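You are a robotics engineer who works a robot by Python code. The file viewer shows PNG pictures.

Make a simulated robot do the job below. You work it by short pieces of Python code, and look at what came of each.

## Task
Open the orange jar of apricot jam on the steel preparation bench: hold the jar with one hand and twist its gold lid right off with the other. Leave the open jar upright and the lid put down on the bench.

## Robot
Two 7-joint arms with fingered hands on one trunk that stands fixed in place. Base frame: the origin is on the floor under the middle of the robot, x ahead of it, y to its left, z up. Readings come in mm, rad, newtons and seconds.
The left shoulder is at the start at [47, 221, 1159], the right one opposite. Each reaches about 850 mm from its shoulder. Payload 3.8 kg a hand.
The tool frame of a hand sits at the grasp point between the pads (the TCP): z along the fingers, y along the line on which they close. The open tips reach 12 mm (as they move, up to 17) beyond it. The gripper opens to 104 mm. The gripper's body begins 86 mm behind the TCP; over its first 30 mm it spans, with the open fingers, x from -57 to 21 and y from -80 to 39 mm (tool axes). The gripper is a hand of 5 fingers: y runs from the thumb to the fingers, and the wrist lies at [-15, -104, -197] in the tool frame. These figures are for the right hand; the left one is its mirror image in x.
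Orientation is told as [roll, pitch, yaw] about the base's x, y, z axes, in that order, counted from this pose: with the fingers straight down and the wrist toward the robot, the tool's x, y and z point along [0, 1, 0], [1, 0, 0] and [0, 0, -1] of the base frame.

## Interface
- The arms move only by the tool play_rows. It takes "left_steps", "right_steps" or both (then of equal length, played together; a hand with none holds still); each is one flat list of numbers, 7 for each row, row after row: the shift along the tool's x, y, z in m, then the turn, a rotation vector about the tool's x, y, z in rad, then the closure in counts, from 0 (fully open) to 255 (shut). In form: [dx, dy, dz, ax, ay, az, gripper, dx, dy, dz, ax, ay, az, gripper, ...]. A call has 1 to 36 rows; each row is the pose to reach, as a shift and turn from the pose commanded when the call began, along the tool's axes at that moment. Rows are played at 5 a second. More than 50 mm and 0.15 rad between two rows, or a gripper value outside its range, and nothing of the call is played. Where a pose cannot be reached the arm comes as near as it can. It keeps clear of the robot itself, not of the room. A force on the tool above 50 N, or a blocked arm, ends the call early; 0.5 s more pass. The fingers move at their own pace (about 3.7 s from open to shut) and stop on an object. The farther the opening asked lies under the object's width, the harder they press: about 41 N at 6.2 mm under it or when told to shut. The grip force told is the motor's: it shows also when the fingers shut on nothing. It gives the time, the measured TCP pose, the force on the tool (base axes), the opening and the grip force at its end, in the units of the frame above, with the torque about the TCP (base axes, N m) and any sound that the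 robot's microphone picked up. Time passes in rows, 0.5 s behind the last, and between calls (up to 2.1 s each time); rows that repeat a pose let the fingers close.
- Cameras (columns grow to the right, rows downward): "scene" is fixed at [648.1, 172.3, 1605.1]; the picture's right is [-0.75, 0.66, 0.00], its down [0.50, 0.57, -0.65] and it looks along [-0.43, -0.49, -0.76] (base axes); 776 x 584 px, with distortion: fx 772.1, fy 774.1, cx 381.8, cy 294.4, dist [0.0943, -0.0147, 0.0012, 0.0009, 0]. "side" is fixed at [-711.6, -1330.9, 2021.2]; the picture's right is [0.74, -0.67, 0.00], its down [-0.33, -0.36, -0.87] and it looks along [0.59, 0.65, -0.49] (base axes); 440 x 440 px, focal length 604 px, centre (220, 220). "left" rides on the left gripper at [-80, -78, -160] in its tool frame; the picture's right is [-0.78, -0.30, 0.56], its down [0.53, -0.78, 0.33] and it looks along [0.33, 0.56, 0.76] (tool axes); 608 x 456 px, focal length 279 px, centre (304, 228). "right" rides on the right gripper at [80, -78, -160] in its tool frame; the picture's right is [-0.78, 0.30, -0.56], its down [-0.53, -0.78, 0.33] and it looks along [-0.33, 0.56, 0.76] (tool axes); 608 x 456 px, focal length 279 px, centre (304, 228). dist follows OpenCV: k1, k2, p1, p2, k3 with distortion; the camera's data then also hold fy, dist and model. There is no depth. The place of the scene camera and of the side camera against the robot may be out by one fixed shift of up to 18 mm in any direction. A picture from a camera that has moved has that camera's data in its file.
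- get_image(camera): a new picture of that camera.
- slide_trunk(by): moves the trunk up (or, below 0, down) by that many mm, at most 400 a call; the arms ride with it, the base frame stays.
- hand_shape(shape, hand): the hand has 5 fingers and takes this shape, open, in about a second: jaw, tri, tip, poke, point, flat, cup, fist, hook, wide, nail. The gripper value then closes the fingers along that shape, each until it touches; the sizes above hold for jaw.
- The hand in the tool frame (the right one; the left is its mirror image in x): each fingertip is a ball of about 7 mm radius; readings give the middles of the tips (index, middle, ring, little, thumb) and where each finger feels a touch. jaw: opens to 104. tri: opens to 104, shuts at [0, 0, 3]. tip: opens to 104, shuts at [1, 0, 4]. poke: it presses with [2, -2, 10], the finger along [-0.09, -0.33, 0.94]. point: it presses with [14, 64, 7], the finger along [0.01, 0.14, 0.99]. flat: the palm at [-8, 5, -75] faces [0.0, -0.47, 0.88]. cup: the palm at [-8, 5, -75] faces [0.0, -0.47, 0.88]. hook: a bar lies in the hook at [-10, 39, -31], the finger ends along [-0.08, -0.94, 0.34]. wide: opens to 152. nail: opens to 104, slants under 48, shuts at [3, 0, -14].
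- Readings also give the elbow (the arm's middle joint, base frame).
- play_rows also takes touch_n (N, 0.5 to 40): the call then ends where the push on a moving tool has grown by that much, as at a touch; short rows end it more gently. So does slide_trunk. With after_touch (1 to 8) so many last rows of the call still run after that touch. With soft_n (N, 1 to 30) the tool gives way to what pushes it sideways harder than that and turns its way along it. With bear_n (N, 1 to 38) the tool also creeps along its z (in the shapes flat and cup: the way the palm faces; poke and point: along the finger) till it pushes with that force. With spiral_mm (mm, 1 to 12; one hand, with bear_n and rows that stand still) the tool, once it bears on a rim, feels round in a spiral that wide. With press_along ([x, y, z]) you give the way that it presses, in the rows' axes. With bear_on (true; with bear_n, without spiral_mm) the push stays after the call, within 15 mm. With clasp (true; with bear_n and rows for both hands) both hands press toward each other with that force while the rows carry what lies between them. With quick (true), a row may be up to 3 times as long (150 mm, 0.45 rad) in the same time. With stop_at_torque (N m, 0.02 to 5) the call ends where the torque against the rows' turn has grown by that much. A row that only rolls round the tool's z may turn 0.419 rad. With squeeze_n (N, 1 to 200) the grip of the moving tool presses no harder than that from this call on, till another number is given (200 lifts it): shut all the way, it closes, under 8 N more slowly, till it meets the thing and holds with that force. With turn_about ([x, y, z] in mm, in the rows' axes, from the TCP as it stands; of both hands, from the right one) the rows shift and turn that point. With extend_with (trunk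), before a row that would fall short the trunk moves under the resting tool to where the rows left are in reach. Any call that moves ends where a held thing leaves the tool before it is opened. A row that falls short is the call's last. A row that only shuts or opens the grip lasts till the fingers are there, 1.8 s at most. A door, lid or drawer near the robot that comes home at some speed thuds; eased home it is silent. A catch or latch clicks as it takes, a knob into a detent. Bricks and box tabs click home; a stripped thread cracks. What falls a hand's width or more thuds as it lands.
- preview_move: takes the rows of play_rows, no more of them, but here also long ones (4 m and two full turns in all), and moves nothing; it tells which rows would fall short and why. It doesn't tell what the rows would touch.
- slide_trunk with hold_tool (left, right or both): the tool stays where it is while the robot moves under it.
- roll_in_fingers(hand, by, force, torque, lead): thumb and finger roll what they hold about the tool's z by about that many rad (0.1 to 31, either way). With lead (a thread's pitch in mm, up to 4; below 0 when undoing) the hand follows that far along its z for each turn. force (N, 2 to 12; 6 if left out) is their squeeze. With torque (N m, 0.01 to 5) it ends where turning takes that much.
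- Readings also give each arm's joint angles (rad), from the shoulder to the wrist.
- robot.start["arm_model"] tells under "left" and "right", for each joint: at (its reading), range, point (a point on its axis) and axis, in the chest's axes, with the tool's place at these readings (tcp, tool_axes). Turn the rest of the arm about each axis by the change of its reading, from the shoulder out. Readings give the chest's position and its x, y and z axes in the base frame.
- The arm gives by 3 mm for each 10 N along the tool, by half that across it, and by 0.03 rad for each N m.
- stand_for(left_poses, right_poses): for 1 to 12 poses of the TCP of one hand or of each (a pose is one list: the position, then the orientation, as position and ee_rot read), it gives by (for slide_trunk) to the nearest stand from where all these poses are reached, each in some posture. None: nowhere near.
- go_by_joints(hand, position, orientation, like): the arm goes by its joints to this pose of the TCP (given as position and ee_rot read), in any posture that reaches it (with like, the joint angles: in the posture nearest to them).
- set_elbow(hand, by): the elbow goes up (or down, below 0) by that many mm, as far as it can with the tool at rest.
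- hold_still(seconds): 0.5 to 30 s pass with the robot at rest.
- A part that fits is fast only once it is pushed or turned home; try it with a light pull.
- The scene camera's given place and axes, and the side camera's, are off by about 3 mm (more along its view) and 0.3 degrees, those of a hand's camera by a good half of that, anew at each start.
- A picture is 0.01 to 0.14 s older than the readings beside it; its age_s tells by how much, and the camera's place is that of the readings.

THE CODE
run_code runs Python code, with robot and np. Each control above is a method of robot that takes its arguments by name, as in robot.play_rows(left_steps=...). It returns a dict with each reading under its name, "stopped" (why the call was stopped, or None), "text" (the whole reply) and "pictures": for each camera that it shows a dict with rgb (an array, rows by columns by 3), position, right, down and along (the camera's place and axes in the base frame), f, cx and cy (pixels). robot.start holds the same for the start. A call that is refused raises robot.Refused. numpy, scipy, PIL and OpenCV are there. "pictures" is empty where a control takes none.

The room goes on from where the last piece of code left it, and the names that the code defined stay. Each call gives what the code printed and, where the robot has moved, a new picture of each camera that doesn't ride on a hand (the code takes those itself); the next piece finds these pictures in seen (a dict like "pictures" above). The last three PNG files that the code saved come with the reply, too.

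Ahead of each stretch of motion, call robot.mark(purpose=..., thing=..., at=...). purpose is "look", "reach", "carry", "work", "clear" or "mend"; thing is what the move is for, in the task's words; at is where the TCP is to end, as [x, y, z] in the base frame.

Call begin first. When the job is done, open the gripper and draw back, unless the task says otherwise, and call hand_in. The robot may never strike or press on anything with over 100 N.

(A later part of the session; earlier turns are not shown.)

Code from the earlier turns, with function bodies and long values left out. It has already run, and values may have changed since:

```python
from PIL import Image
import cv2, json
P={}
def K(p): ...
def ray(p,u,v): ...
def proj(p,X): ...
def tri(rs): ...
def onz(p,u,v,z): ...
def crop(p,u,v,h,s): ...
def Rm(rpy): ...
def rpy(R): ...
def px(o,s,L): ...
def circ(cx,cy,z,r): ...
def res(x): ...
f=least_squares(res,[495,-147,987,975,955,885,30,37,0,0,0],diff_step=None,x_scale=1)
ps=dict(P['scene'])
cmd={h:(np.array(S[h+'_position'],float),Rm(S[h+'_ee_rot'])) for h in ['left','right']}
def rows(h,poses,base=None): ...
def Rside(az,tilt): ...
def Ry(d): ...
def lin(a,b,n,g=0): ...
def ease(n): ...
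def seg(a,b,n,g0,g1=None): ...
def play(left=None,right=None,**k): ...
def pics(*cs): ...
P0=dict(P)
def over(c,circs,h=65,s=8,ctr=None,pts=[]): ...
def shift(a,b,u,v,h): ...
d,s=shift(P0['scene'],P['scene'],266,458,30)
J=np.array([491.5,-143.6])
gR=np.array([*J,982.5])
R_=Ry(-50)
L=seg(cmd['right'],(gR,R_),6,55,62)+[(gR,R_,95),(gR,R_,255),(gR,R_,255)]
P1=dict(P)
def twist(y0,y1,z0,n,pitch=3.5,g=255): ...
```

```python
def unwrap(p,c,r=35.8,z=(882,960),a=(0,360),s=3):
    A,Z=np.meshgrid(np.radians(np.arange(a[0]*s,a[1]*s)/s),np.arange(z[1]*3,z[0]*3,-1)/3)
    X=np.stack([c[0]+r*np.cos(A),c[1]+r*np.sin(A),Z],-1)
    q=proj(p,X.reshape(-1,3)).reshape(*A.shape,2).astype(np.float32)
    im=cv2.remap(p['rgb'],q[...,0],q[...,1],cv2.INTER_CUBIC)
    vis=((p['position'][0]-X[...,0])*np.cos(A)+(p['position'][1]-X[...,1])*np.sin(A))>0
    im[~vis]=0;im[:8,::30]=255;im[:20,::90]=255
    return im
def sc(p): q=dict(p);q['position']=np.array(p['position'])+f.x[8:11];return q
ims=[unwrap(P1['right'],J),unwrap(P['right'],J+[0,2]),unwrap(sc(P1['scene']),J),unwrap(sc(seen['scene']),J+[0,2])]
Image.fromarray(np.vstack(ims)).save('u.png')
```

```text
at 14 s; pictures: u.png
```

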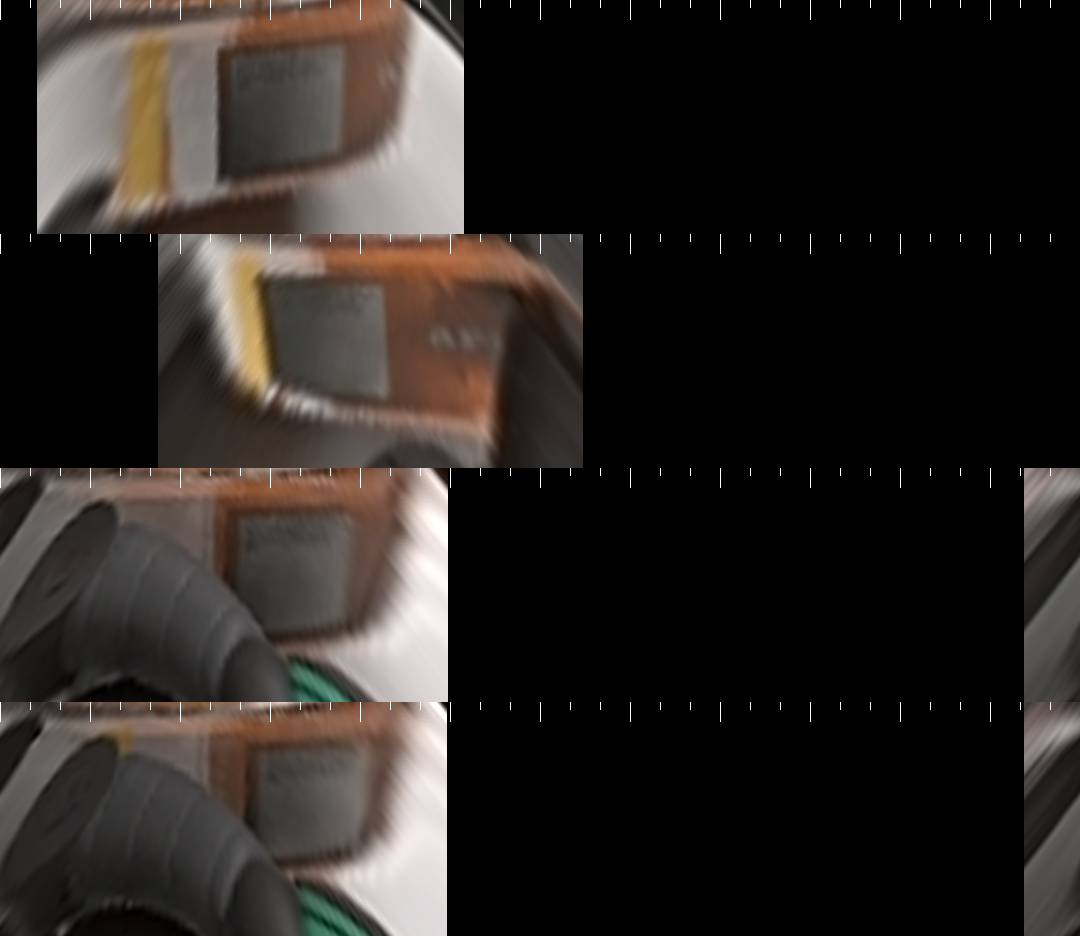

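```python
P2=dict(P);P2['scene']=seen['scene']
r=play(right=twist(-10,20,982.9,6))
pics('scene','left','right')
ims=[unwrap(P2['right'],J+[0,2]),unwrap(P['right'],J+[0,2]),unwrap(sc(P2['scene']),J+[0,2]),unwrap(sc(P['scene']),J+[0,2])]
Image.fromarray(np.vstack(ims)).save('u.png')
```

```text
t: 15.5
left_position: [493.0, -151.1, 935.2]
left_ee_rot: [-1.306, 0.006, 0.087]
left_contact_force: [3.9, -3.2, 1.4]
left_wrist_torque: [0.21, 0.1, -0.11]
left_gripper_width: 52.8
left_grasp_force: 41.0
left_shape: jaw
left_fingertips: [[-4.4, 39.9, 3.5], [10.2, 41.0, 5.0], [27.5, 41.8, -0.4], [42.3, 37.7, -11.2], [0.8, -36.2, 3.2]]
left_touch: [[-5.1, 36.7, 0.0], [10.3, 37.0, 1.2], [27.3, 37.2, 0.1], [41.5, 33.5, -11.5], [0.6, -31.8, -2.9]]
left_joint angles: [0.469, 0.262, -0.805, 1.869, 0.304, -0.546, 1.552]
left_elbow: [163.1, 276.2, 893.9]
right_position: [491.1, -142.0, 984.1]
right_ee_rot: [0.001, 0.004, 0.357]
right_contact_force: [-4.4, 3.0, 0.2]
right_wrist_torque: [0.0, 0.1, 0.03]
right_gripper_width: 40.9
right_grasp_force: 41.7
right_shape: tri
right_fingertips: [[12.0, 31.1, 4.1], [-7.3, 35.4, 4.3], [-25.2, -4.7, -65.8], [-37.2, -4.6, -71.5], [-4.9, -32.1, 1.3]]
right_touch: [[10.3, 27.7, 3.9], [-6.4, 32.3, 4.6], -, -, [-4.2, -28.0, 2.8]]
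right_joint angles: [-0.834, 2.161, 0.974, 2.128, 1.311, -0.873, 0.897]
right_elbow: [205.9, -451.1, 1249.5]
right joints allow a turn about the tool's z of: [1.396, -2.094]
trunk travel left (down, up): [-236.0, 220.0]
chest position: [7.3, 0.1, 1163.7]
chest axes: [[0.9917, 0.0, -0.1285], [0.0, 1.0, 0.0002], [0.1285, -0.0002, 0.9917]]
at 15 s; pictures: scene, side, left.png, right.png, u.png
```

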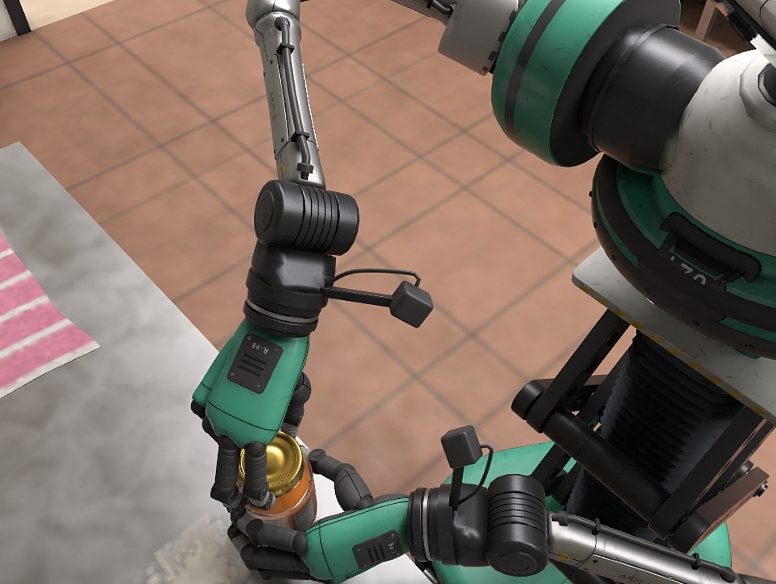

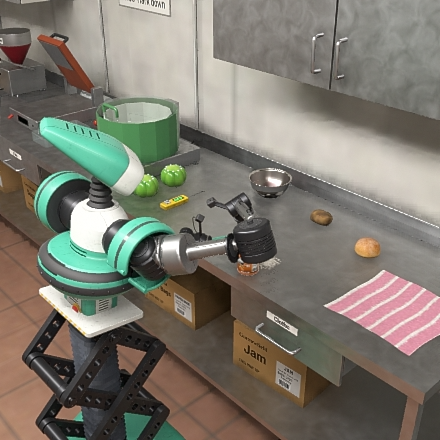

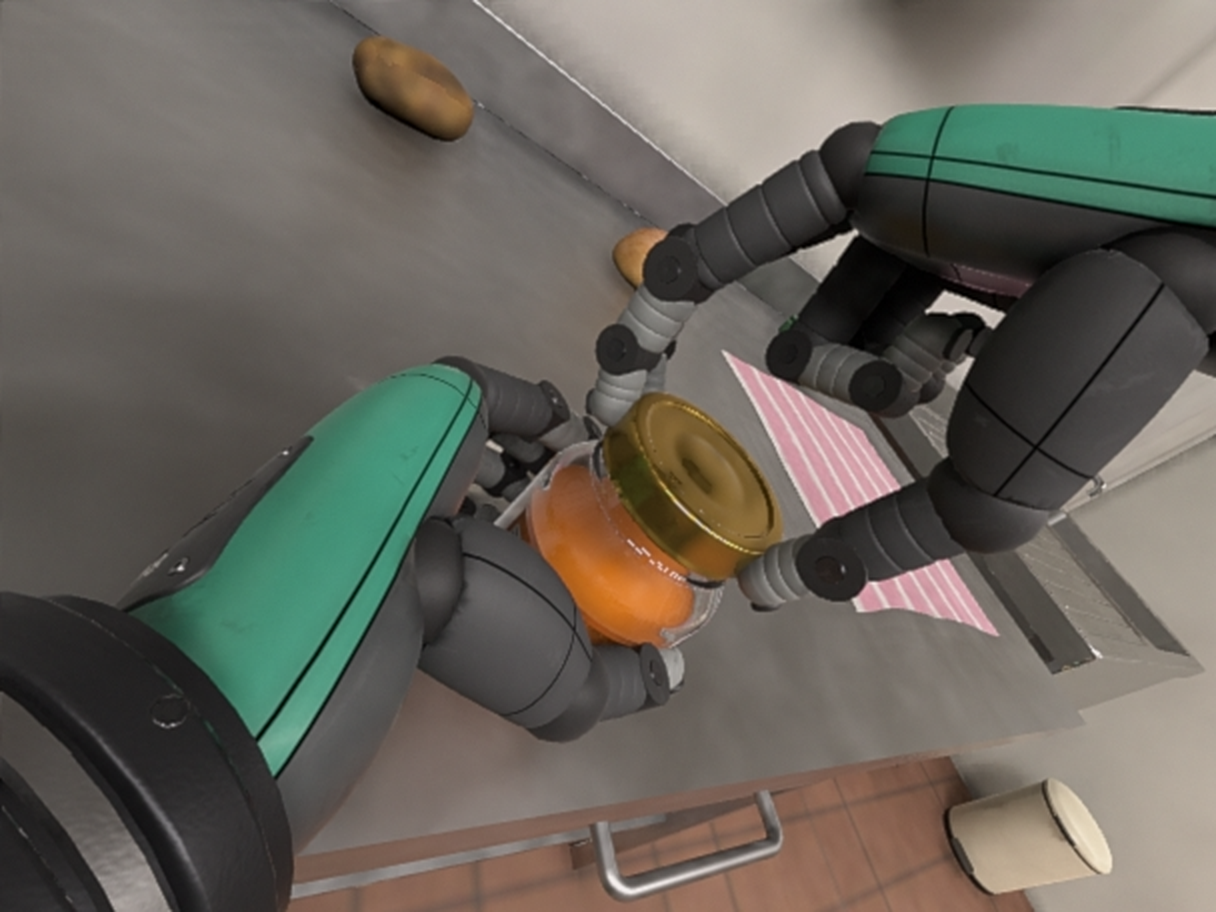

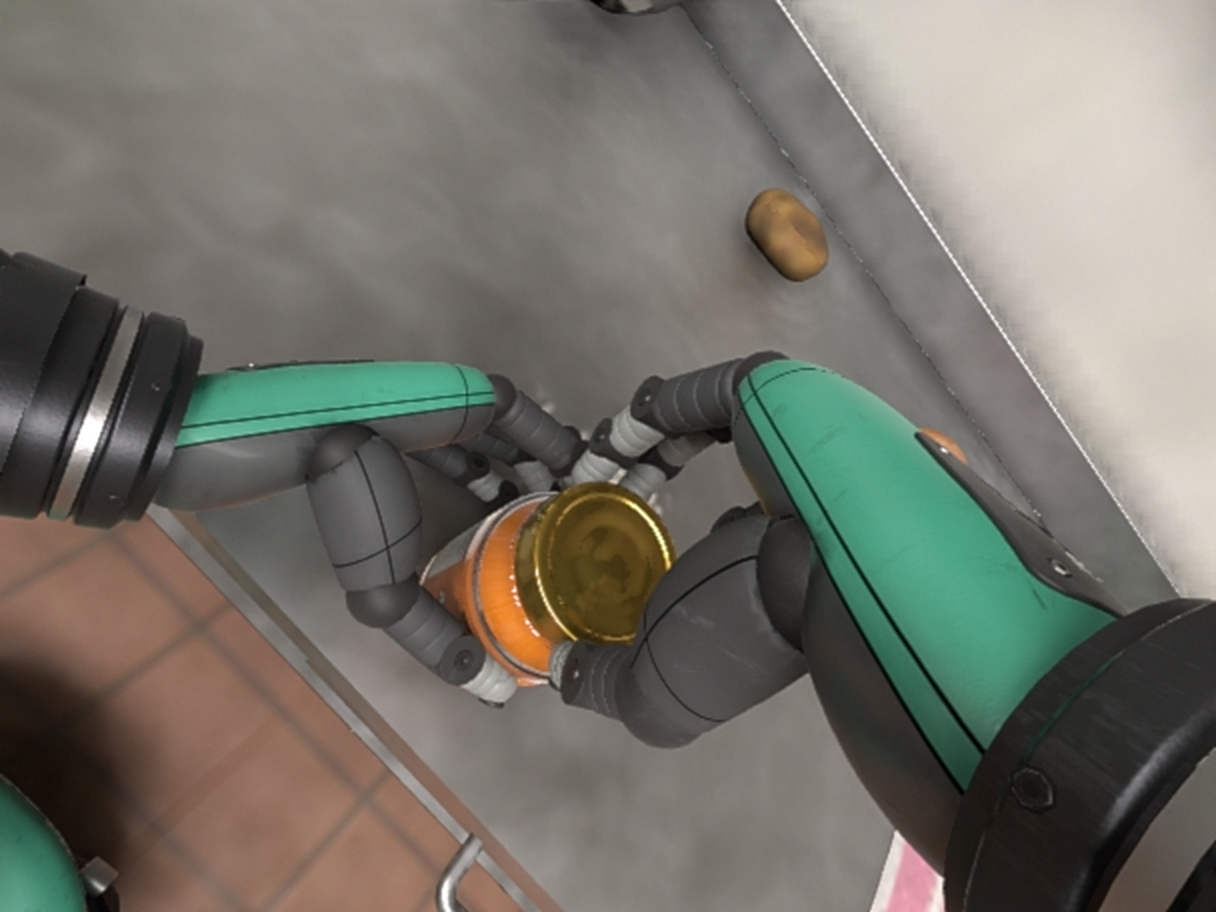

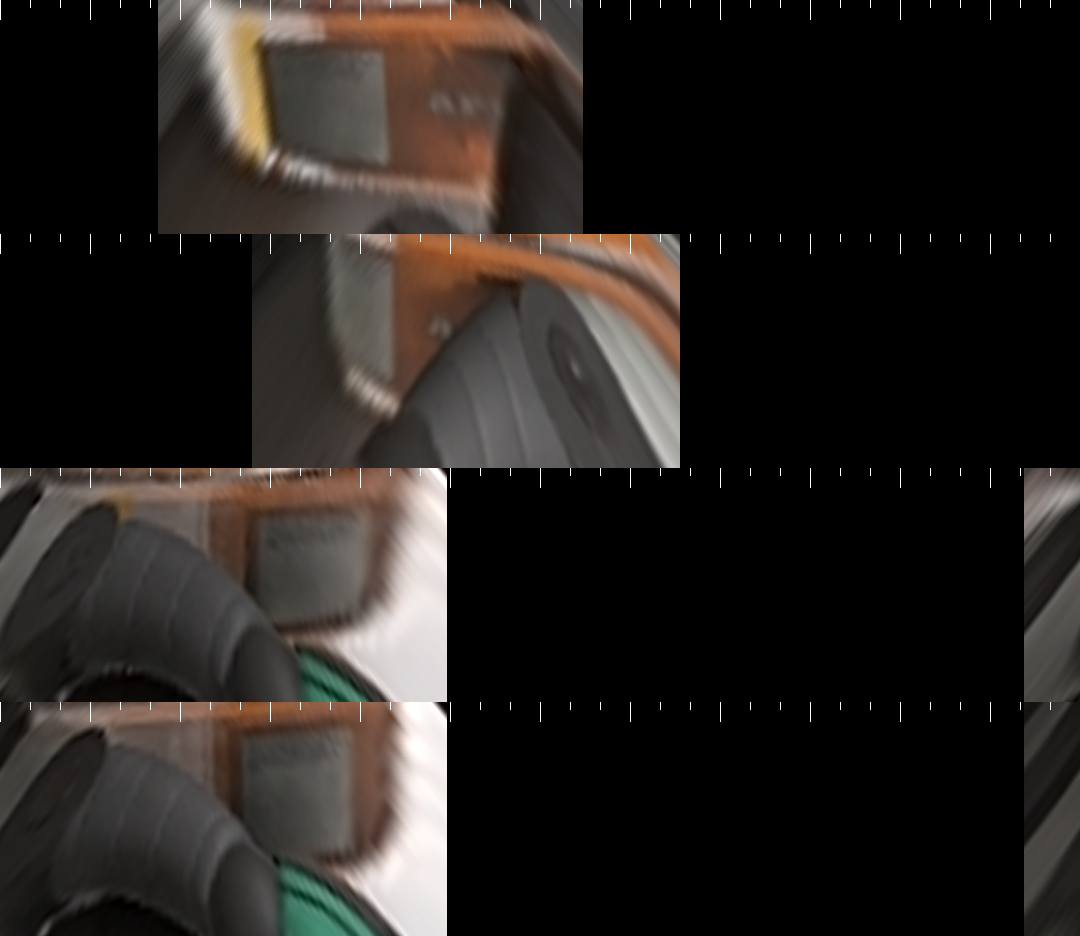

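```python
off=np.array([-2.8,2.0,0])
def twist(y0,y1,z0,n,pitch=3.5,g=255,off=np.zeros(3)):
    out=[]
    for i,s in enumerate(ease(n)):
        R=Ry(y0+(y1-y0)*s)
        out.append((np.array([*J,z0+pitch*(y1-y0)*s/360])-R@off*min(1,(i+1)/2),R,g))
    return out
robot.mark(purpose='work',thing='gold lid',at=[*J,984.5])
r=play(right=twist(20,130,983.3,12,off=off))
pics('left','right')
```

```text
t: 18.2
left_position: [492.5, -148.8, 935.1]
left_ee_rot: [-1.302, -0.001, 0.09]
left_contact_force: [-0.8, -2.3, 1.1]
left_wrist_torque: [0.18, -0.04, 0.03]
left_gripper_width: 52.7
left_grasp_force: 40.9
left_shape: jaw
left_fingertips: [[-6.1, 39.4, 3.9], [10.5, 41.3, 2.3], [27.5, 41.8, -0.4], [42.3, 37.7, -11.2], [-0.5, -36.1, 3.1]]
left_touch: [[-6.1, 37.8, -0.4], [11.1, 37.0, 1.4], [25.9, 36.9, -0.1], [41.8, 32.9, -10.7], [0.0, -33.3, -3.3]]
left_joint angles: [0.461, 0.264, -0.801, 1.873, 0.295, -0.543, 1.552]
left_elbow: [160.7, 275.4, 894.1]
right_position: [491.4, -146.8, 986.5]
right_ee_rot: [-0.004, 0.003, 2.263]
right_contact_force: [1.0, 1.1, -1.2]
right_wrist_torque: [-0.1, -0.05, -0.05]
right_gripper_width: 42.5
right_grasp_force: 40.7
right_shape: tri
right_fingertips: [[9.2, 33.7, 3.7], [-9.0, 35.5, 4.2], [-25.2, -4.7, -65.8], [-37.2, -4.6, -71.5], [0.9, -32.0, 3.0]]
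right_touch: [[8.0, 29.1, 3.6], [-8.2, 30.7, 4.9], -, -, [1.0, -27.4, 2.0]]
right_joint angles: [-1.122, 2.478, 1.147, 1.346, 2.51, -1.497, -1.735]
right_elbow: [284.9, -380.6, 1227.6]
right joints allow a turn about the tool's z of: [1.745, -0.175]
trunk travel left (down, up): [-236.0, 220.0]
chest position: [7.6, 0.3, 1164.1]
chest axes: [[0.9917, 0.0, -0.1285], [0.0, 1.0, -0.0001], [0.1285, 0.0001, 0.9917]]
at 18 s; pictures: scene, side, left.png, right.png
```

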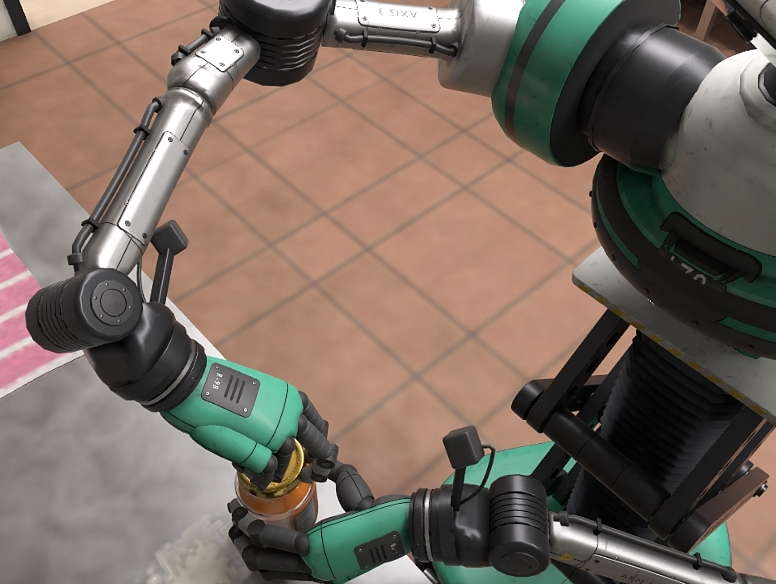

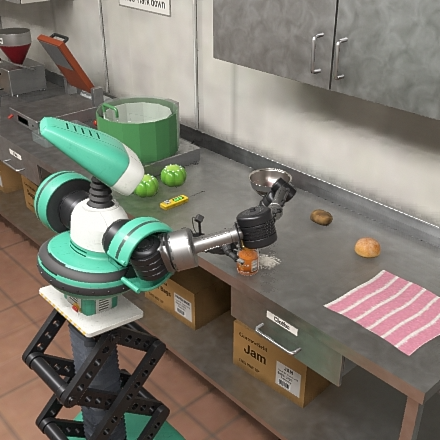

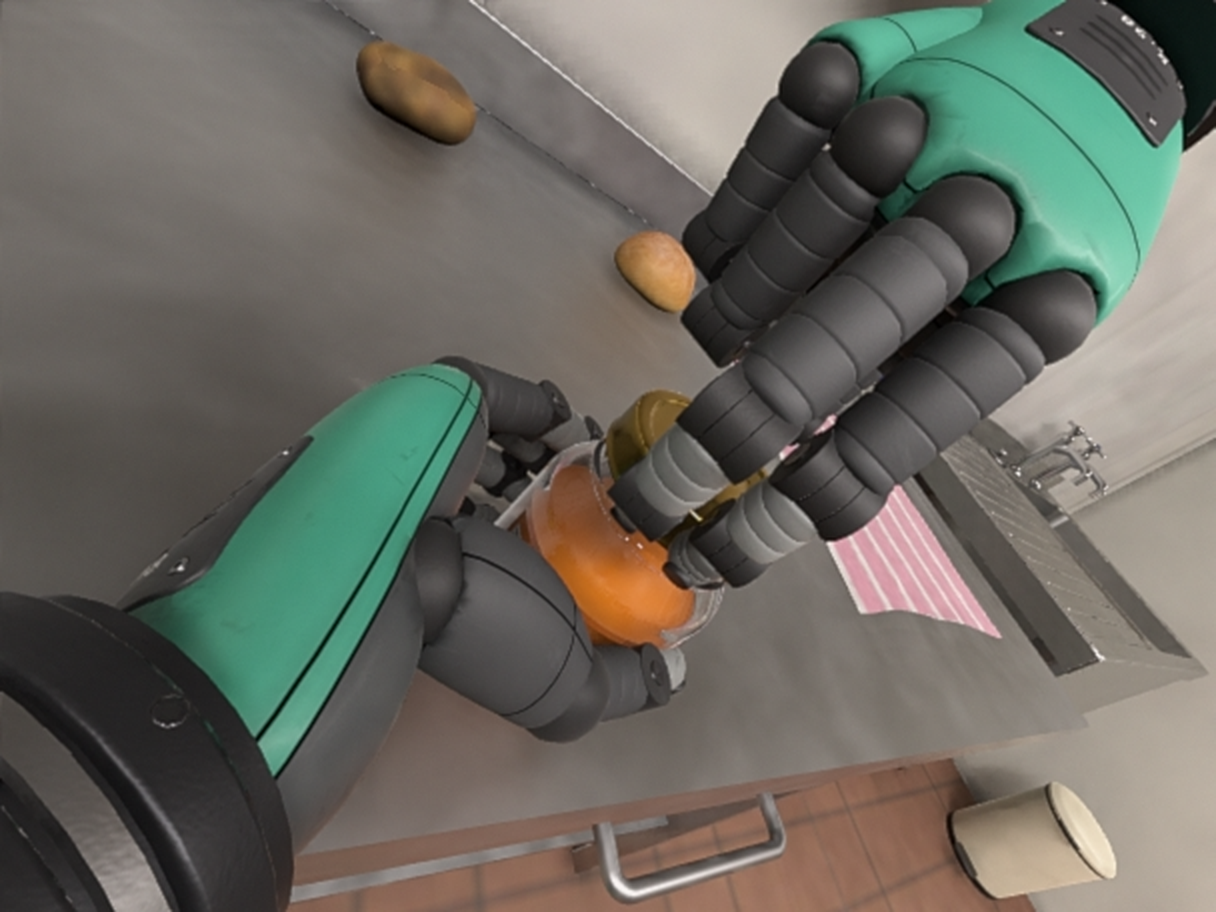

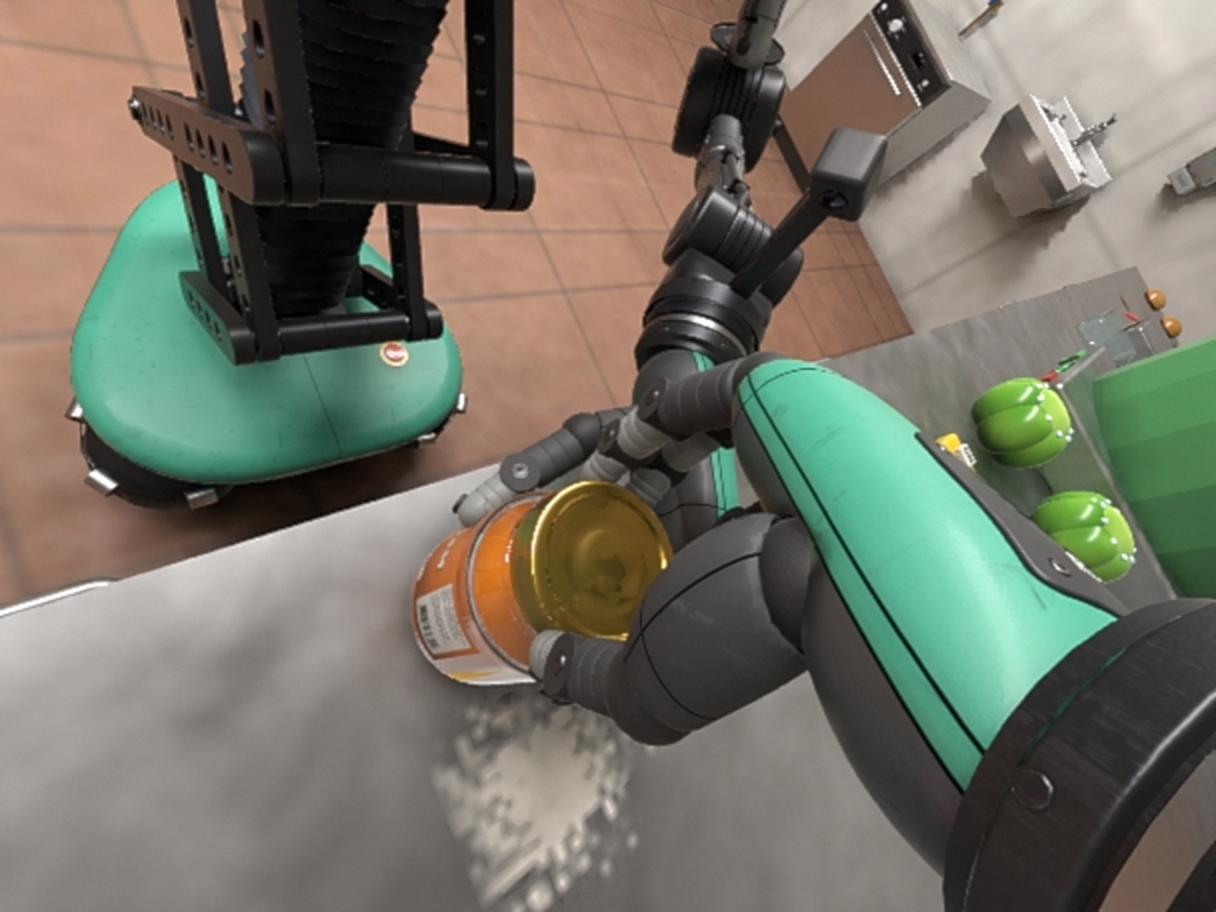

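```python
gR=np.array([*J,984.3])
robot.mark(purpose='reach',thing='gold lid',at=gR.tolist())
p,R=cmd['right']
L=[(p,R,68),(gR,Ry(124),68)]+[(gR,Ry(y),68) for y in [108,86,64,42,20,-2,-24,-41]]+[(gR,Ry(-49),68),(gR,Ry(-49),255),(gR,Ry(-49),255)]
r=play(right=L)
pics('left','right')
```

```text
t: 24.4
left_position: [492.3, -148.5, 935.4]
left_ee_rot: [-1.31, 0.003, 0.086]
left_contact_force: [1.5, 1.0, 0.0]
left_mean force: [0.36, 0.71, -0.28]
left_wrist_torque: [0.12, 0.02, -0.05]
left_gripper_width: 53.5
left_grasp_force: 41.7
left_shape: jaw
left_fingertips: [[-6.1, 39.4, 3.9], [10.5, 41.3, 2.3], [27.5, 41.8, -0.4], [41.8, 38.7, -11.7], [-0.5, -36.1, 3.1]]
left_touch: [[-6.6, 37.7, -0.9], [10.9, 36.6, 2.0], [27.2, 37.5, 0.5], [41.1, 33.7, -10.0], [0.0, -32.9, -3.6]]
left_joint angles: [0.464, 0.267, -0.803, 1.874, 0.304, -0.539, 1.55]
left_elbow: [160.9, 279.1, 893.3]
right_position: [491.5, -143.8, 985.6]
right_ee_rot: [-0.004, -0.002, -0.856]
right_contact_force: [-0.2, -0.3, -0.1]
right_mean force: [-0.21, -0.58, -0.18]
right_wrist_torque: [-0.03, -0.04, 0.0]
right_gripper_width: 42.6
right_grasp_force: 41.9
right_shape: tri
right_fingertips: [[9.2, 33.7, 3.7], [-9.6, 31.8, 3.2], [-25.2, -7.1, -62.2], [-36.4, -7.2, -67.7], [-0.7, -33.9, 2.9]]
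right_touch: [[8.2, 29.4, 4.2], [-8.3, 28.6, 3.9], -, -, [-0.2, -30.1, 3.2]]
right_joint angles: [-0.895, 2.571, 1.061, 1.965, 1.377, -1.585, 2.159]
right_elbow: [277.0, -358.0, 1278.6]
right joints allow a turn about the tool's z of: [0.175, -3.316]
trunk travel left (down, up): [-236.0, 220.0]
chest position: [7.4, 0.3, 1163.5]
chest axes: [[0.9916, 0.0, -0.1292], [0.0, 1.0, 0.0001], [0.1292, -0.0001, 0.9916]]
at 24 s; pictures: scene, side, left.png, right.png
```

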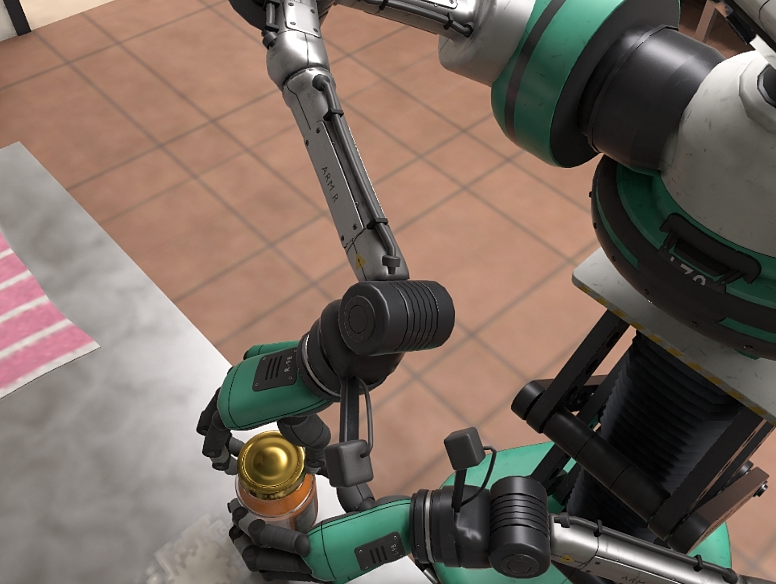

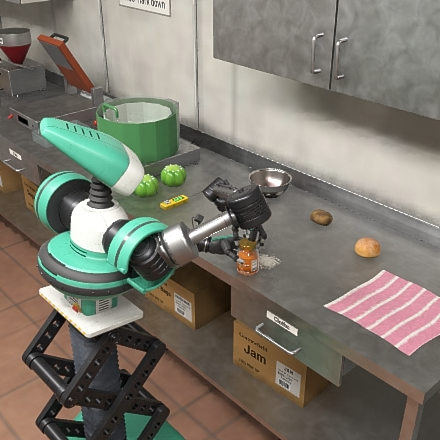

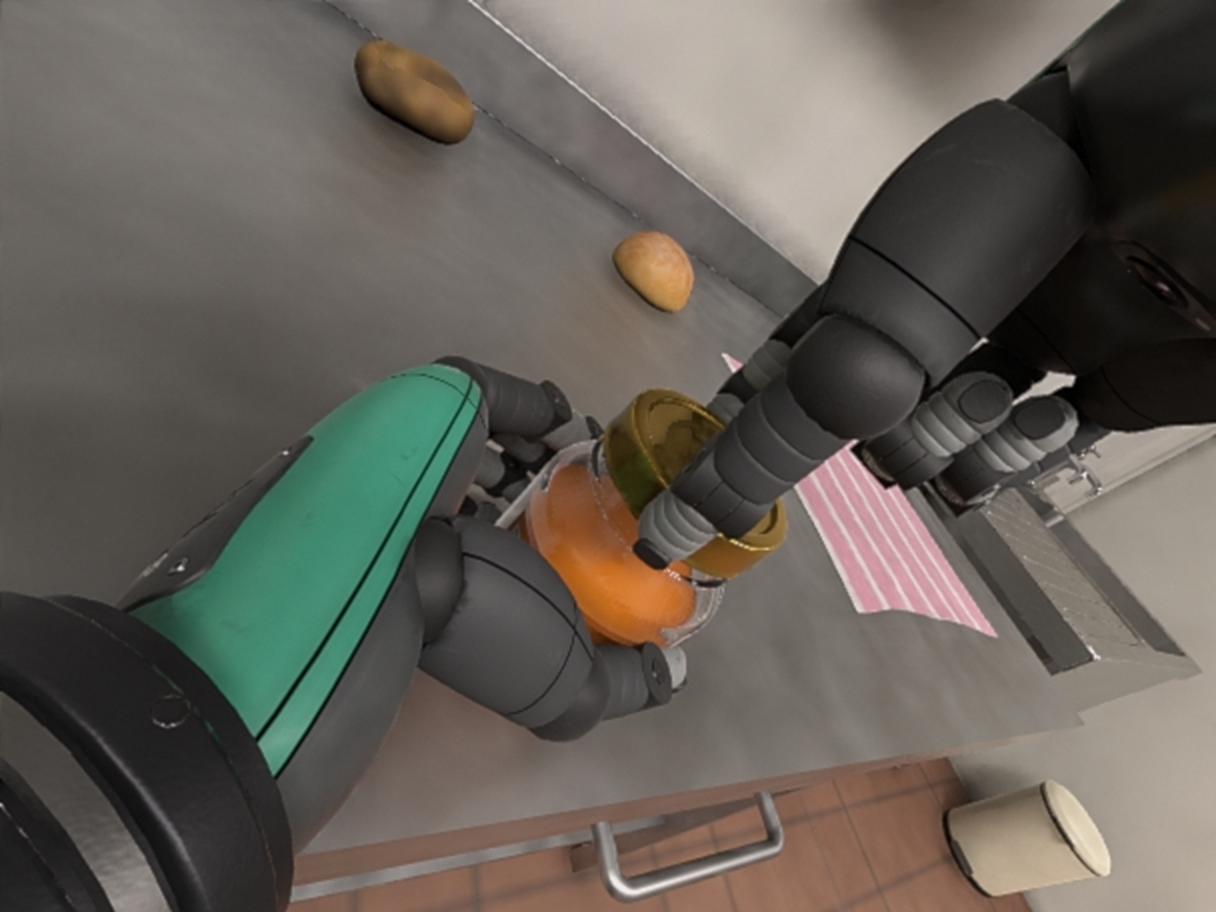

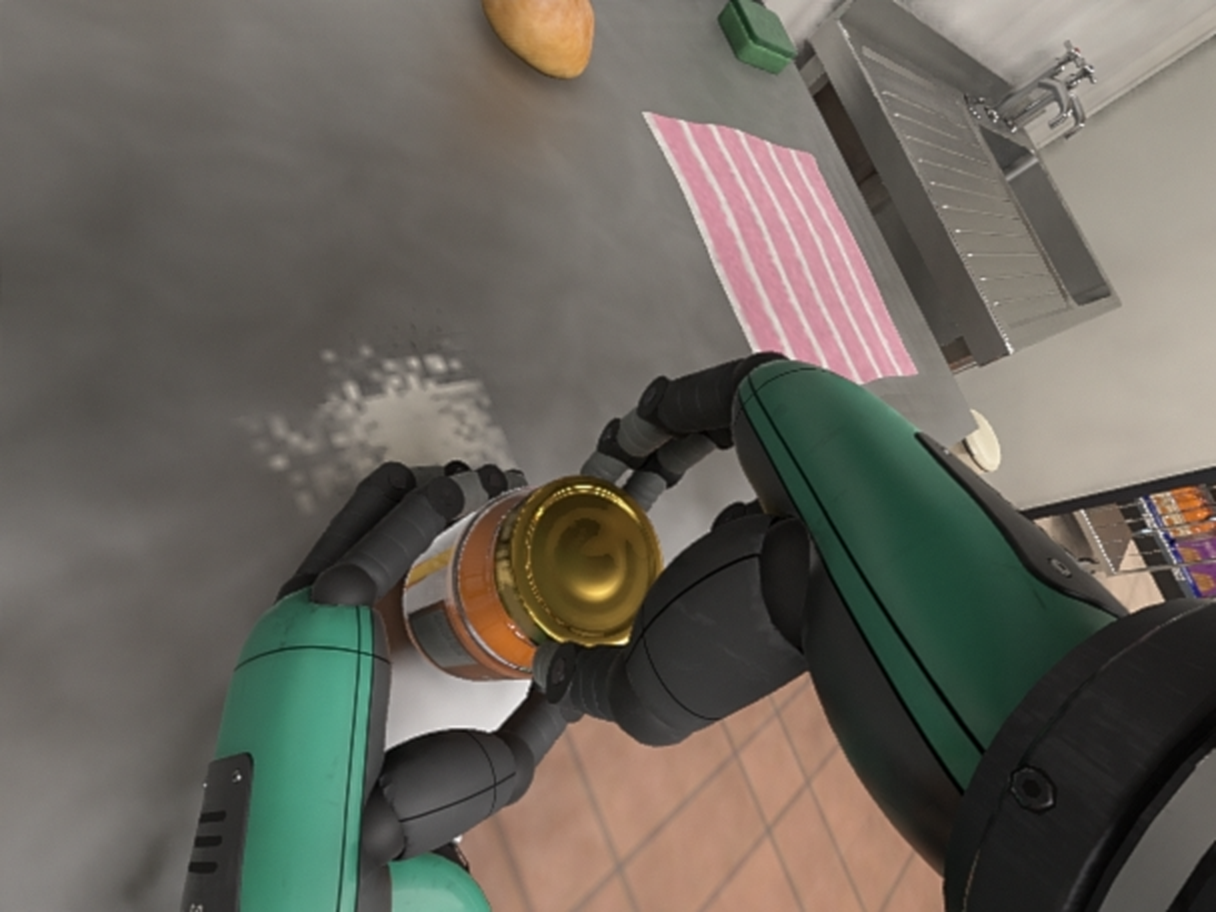

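```python
dJ=np.array([-0.6,1.6]);off=Ry(-49).T@np.array([*dJ,0]);J=J+dJ
robot.mark(purpose='work',thing='gold lid',at=[*J,1000.])
r=play(right=twist(-49,129,984.3,13,pitch=4,off=off))
if not r['stopped']:
    p,R=cmd['right']
    r=play(right=[(p+[0,0,d],R,255) for d in (2,4,7,11,15)],touch_n=4)
pics('left','right')
```

```text
t: 27.5
left_position: [490.1, -148.4, 937.4]
left_ee_rot: [-1.31, -0.008, 0.088]
left_contact_force: [-4.1, 2.8, -0.6]
left_wrist_torque: [0.09, -0.23, 0.02]
left_gripper_width: 53.0
left_grasp_force: 41.3
left_shape: jaw
left_fingertips: [[-6.1, 39.4, 3.9], [10.5, 41.3, 2.3], [27.5, 41.4, -0.9], [41.4, 37.5, -11.7], [-0.5, -36.1, 3.1]]
left_touch: [[-5.0, 35.4, 1.1], [11.1, 37.0, 2.8], [26.7, 36.4, 0.6], [41.8, 33.5, -10.6], [-0.3, -33.0, -3.0]]
left_joint angles: [0.457, 0.267, -0.803, 1.876, 0.295, -0.532, 1.548]
left_elbow: [159.0, 277.3, 893.3]
right_position: [492.8, -139.1, 988.5]
right_ee_rot: [-0.008, -0.006, 2.248]
right_contact_force: [4.8, -1.4, 0.7]
right_wrist_torque: [-0.03, -0.06, 0.02]
right_gripper_width: 41.3
right_grasp_force: 40.5
right_shape: tri
right_fingertips: [[9.2, 33.7, 3.7], [-7.5, 31.7, 4.2], [-24.9, -4.0, -66.1], [-36.7, -5.7, -70.6], [1.9, -35.0, 2.5]]
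right_touch: [[8.4, 28.8, 3.7], [-7.8, 28.0, 4.3], -, -, [3.0, -31.2, 3.2]]
right_joint angles: [-1.138, 2.484, 1.176, 1.34, 2.506, -1.492, -1.709]
right_elbow: [286.3, -378.2, 1222.4]
right joints allow a turn about the tool's z of: [3.316, -0.175]
trunk travel left (down, up): [-236.0, 220.0]
chest position: [7.6, 0.1, 1163.7]
chest axes: [[0.9918, 0.0, -0.128], [0.0, 1.0, -0.0001], [0.128, 0.0001, 0.9918]]
t: 29.0
left_position: [491.3, -148.8, 936.3]
left_ee_rot: [-1.31, -0.001, 0.086]
left_contact_force: [-0.3, 0.0, 0.6]
left_wrist_torque: [0.1, -0.02, -0.04]
left_gripper_width: 53.0
left_grasp_force: 41.0
left_shape: jaw
left_fingertips: [[-5.0, 39.3, 3.7], [10.5, 41.3, 2.3], [27.6, 41.4, -1.2], [42.0, 38.3, -10.6], [-0.5, -36.1, 3.1]]
left_touch: [[-4.8, 36.0, 0.3], [12.2, 37.1, 2.0], [26.7, 36.8, 0.5], [41.1, 32.7, -10.5], [-0.1, -32.7, -3.5]]
left_joint angles: [0.463, 0.265, -0.801, 1.871, 0.3, -0.538, 1.55]
left_elbow: [160.4, 276.7, 893.5]
right_position: [491.5, -138.5, 1001.6]
right_ee_rot: [-0.002, -0.004, 2.251]
right_contact_force: [0.8, -0.5, -0.4]
right_wrist_torque: [0.01, 0.02, 0.0]
right_gripper_width: 40.2
right_grasp_force: 40.8
right_shape: tri
right_fingertips: [[8.9, 33.4, 3.8], [-8.9, 29.8, 4.0], [-24.9, -4.0, -66.1], [-37.5, -5.5, -71.2], [0.4, -32.7, 2.6]]
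right_touch: [[8.5, 29.7, 3.5], [-8.2, 27.6, 4.3], -, -, [-0.3, -29.4, 2.2]]
right_joint angles: [-1.119, 2.485, 1.185, 1.339, 2.513, -1.517, -1.689]
right_elbow: [286.1, -376.2, 1228.0]
right joints allow a turn about the tool's z of: [3.316, -0.175]
trunk travel left (down, up): [-236.0, 220.0]
chest position: [7.5, 0.1, 1163.7]
chest axes: [[0.9918, 0.0, -0.128], [0.0, 1.0, -0.0001], [0.128, 0.0001, 0.9918]]
at 29 s; pictures: scene, side, left.png, right.png
```

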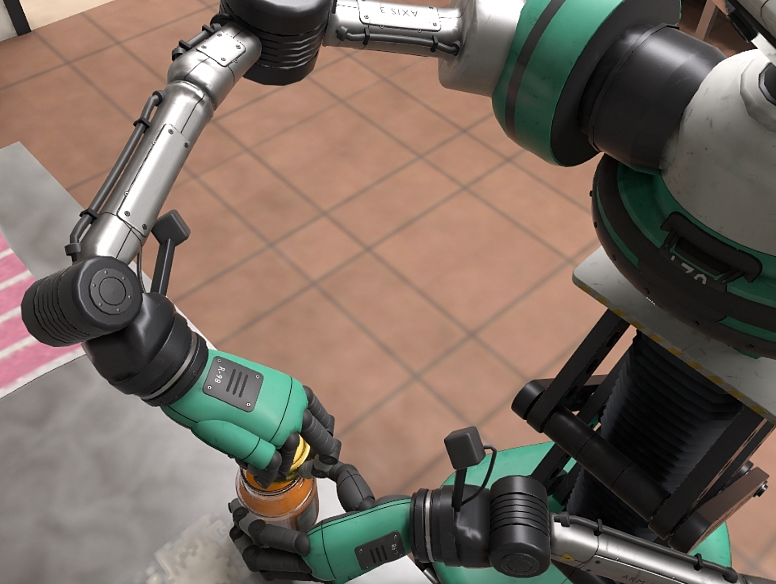

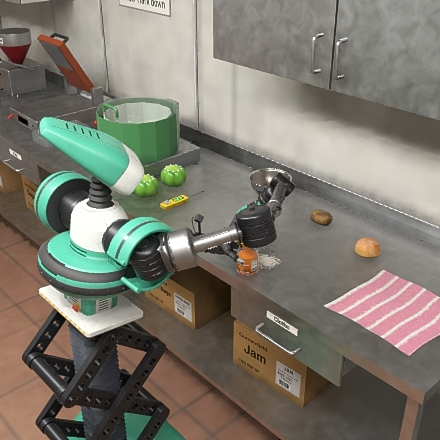

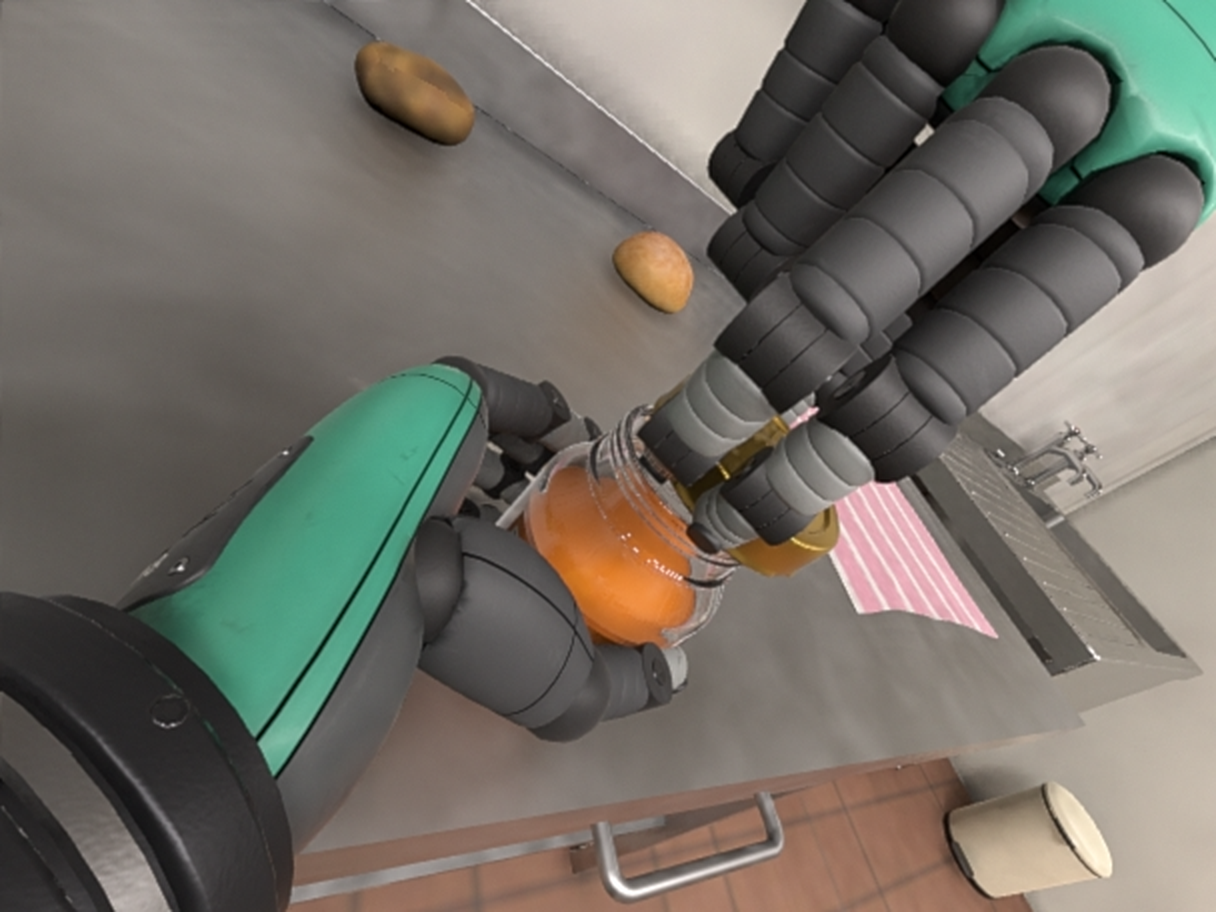

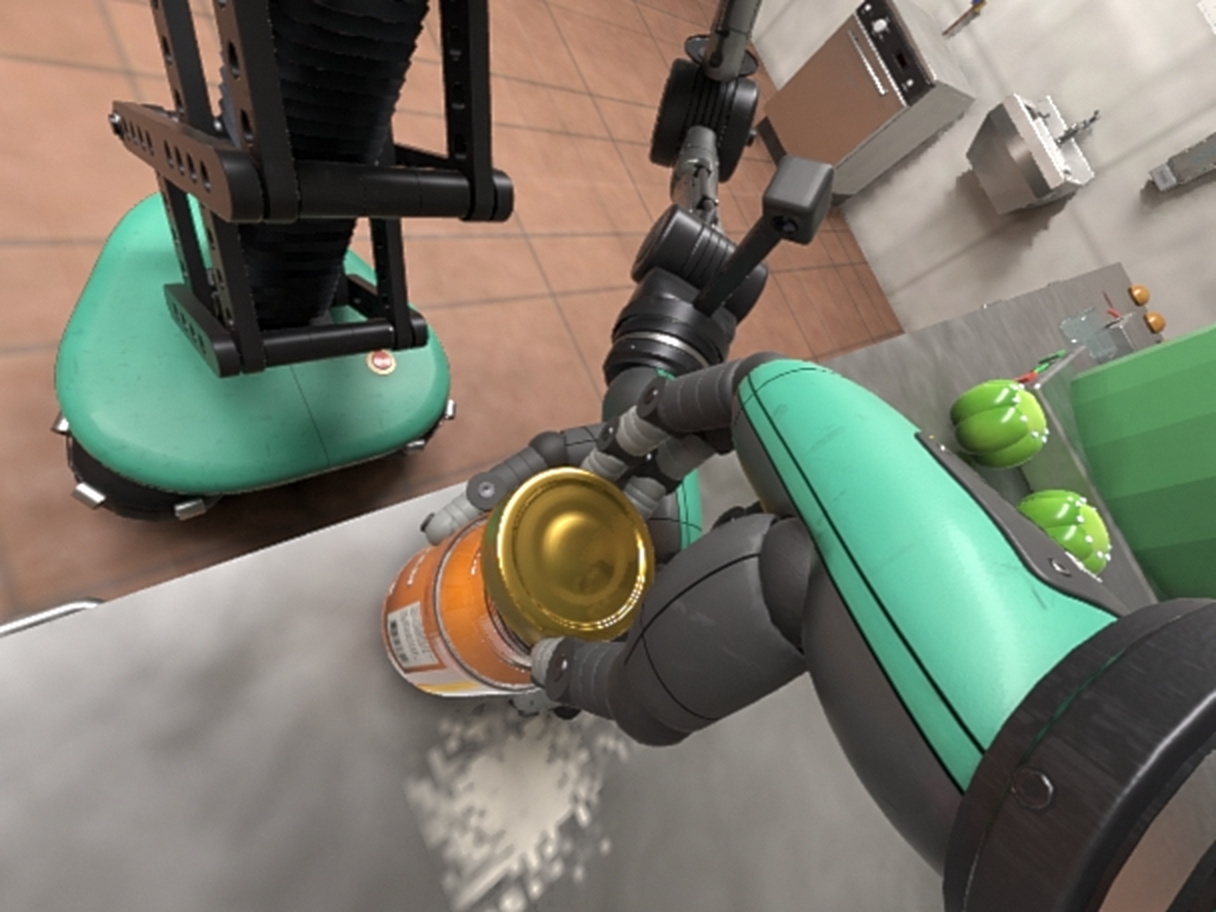

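```python
P['scene']=sc(seen['scene'])
c=np.array([492,-140.])
M=[(*c,1005.5,29.6),(*c,992,29.6)]
print(over('left',M,h=70,s=7,ctr=[*c,995.]),over('right',M,h=70,s=7,ctr=[*c,995.]),over('scene',M,h=70,s=7,ctr=[*c,995.]))
```

```text
(np.int64(288), np.int64(152)) (np.int64(223), np.int64(213)) (np.int64(200), np.int64(389))
at 29 s; pictures: o_left.png, o_right.png, o_scene.png
```

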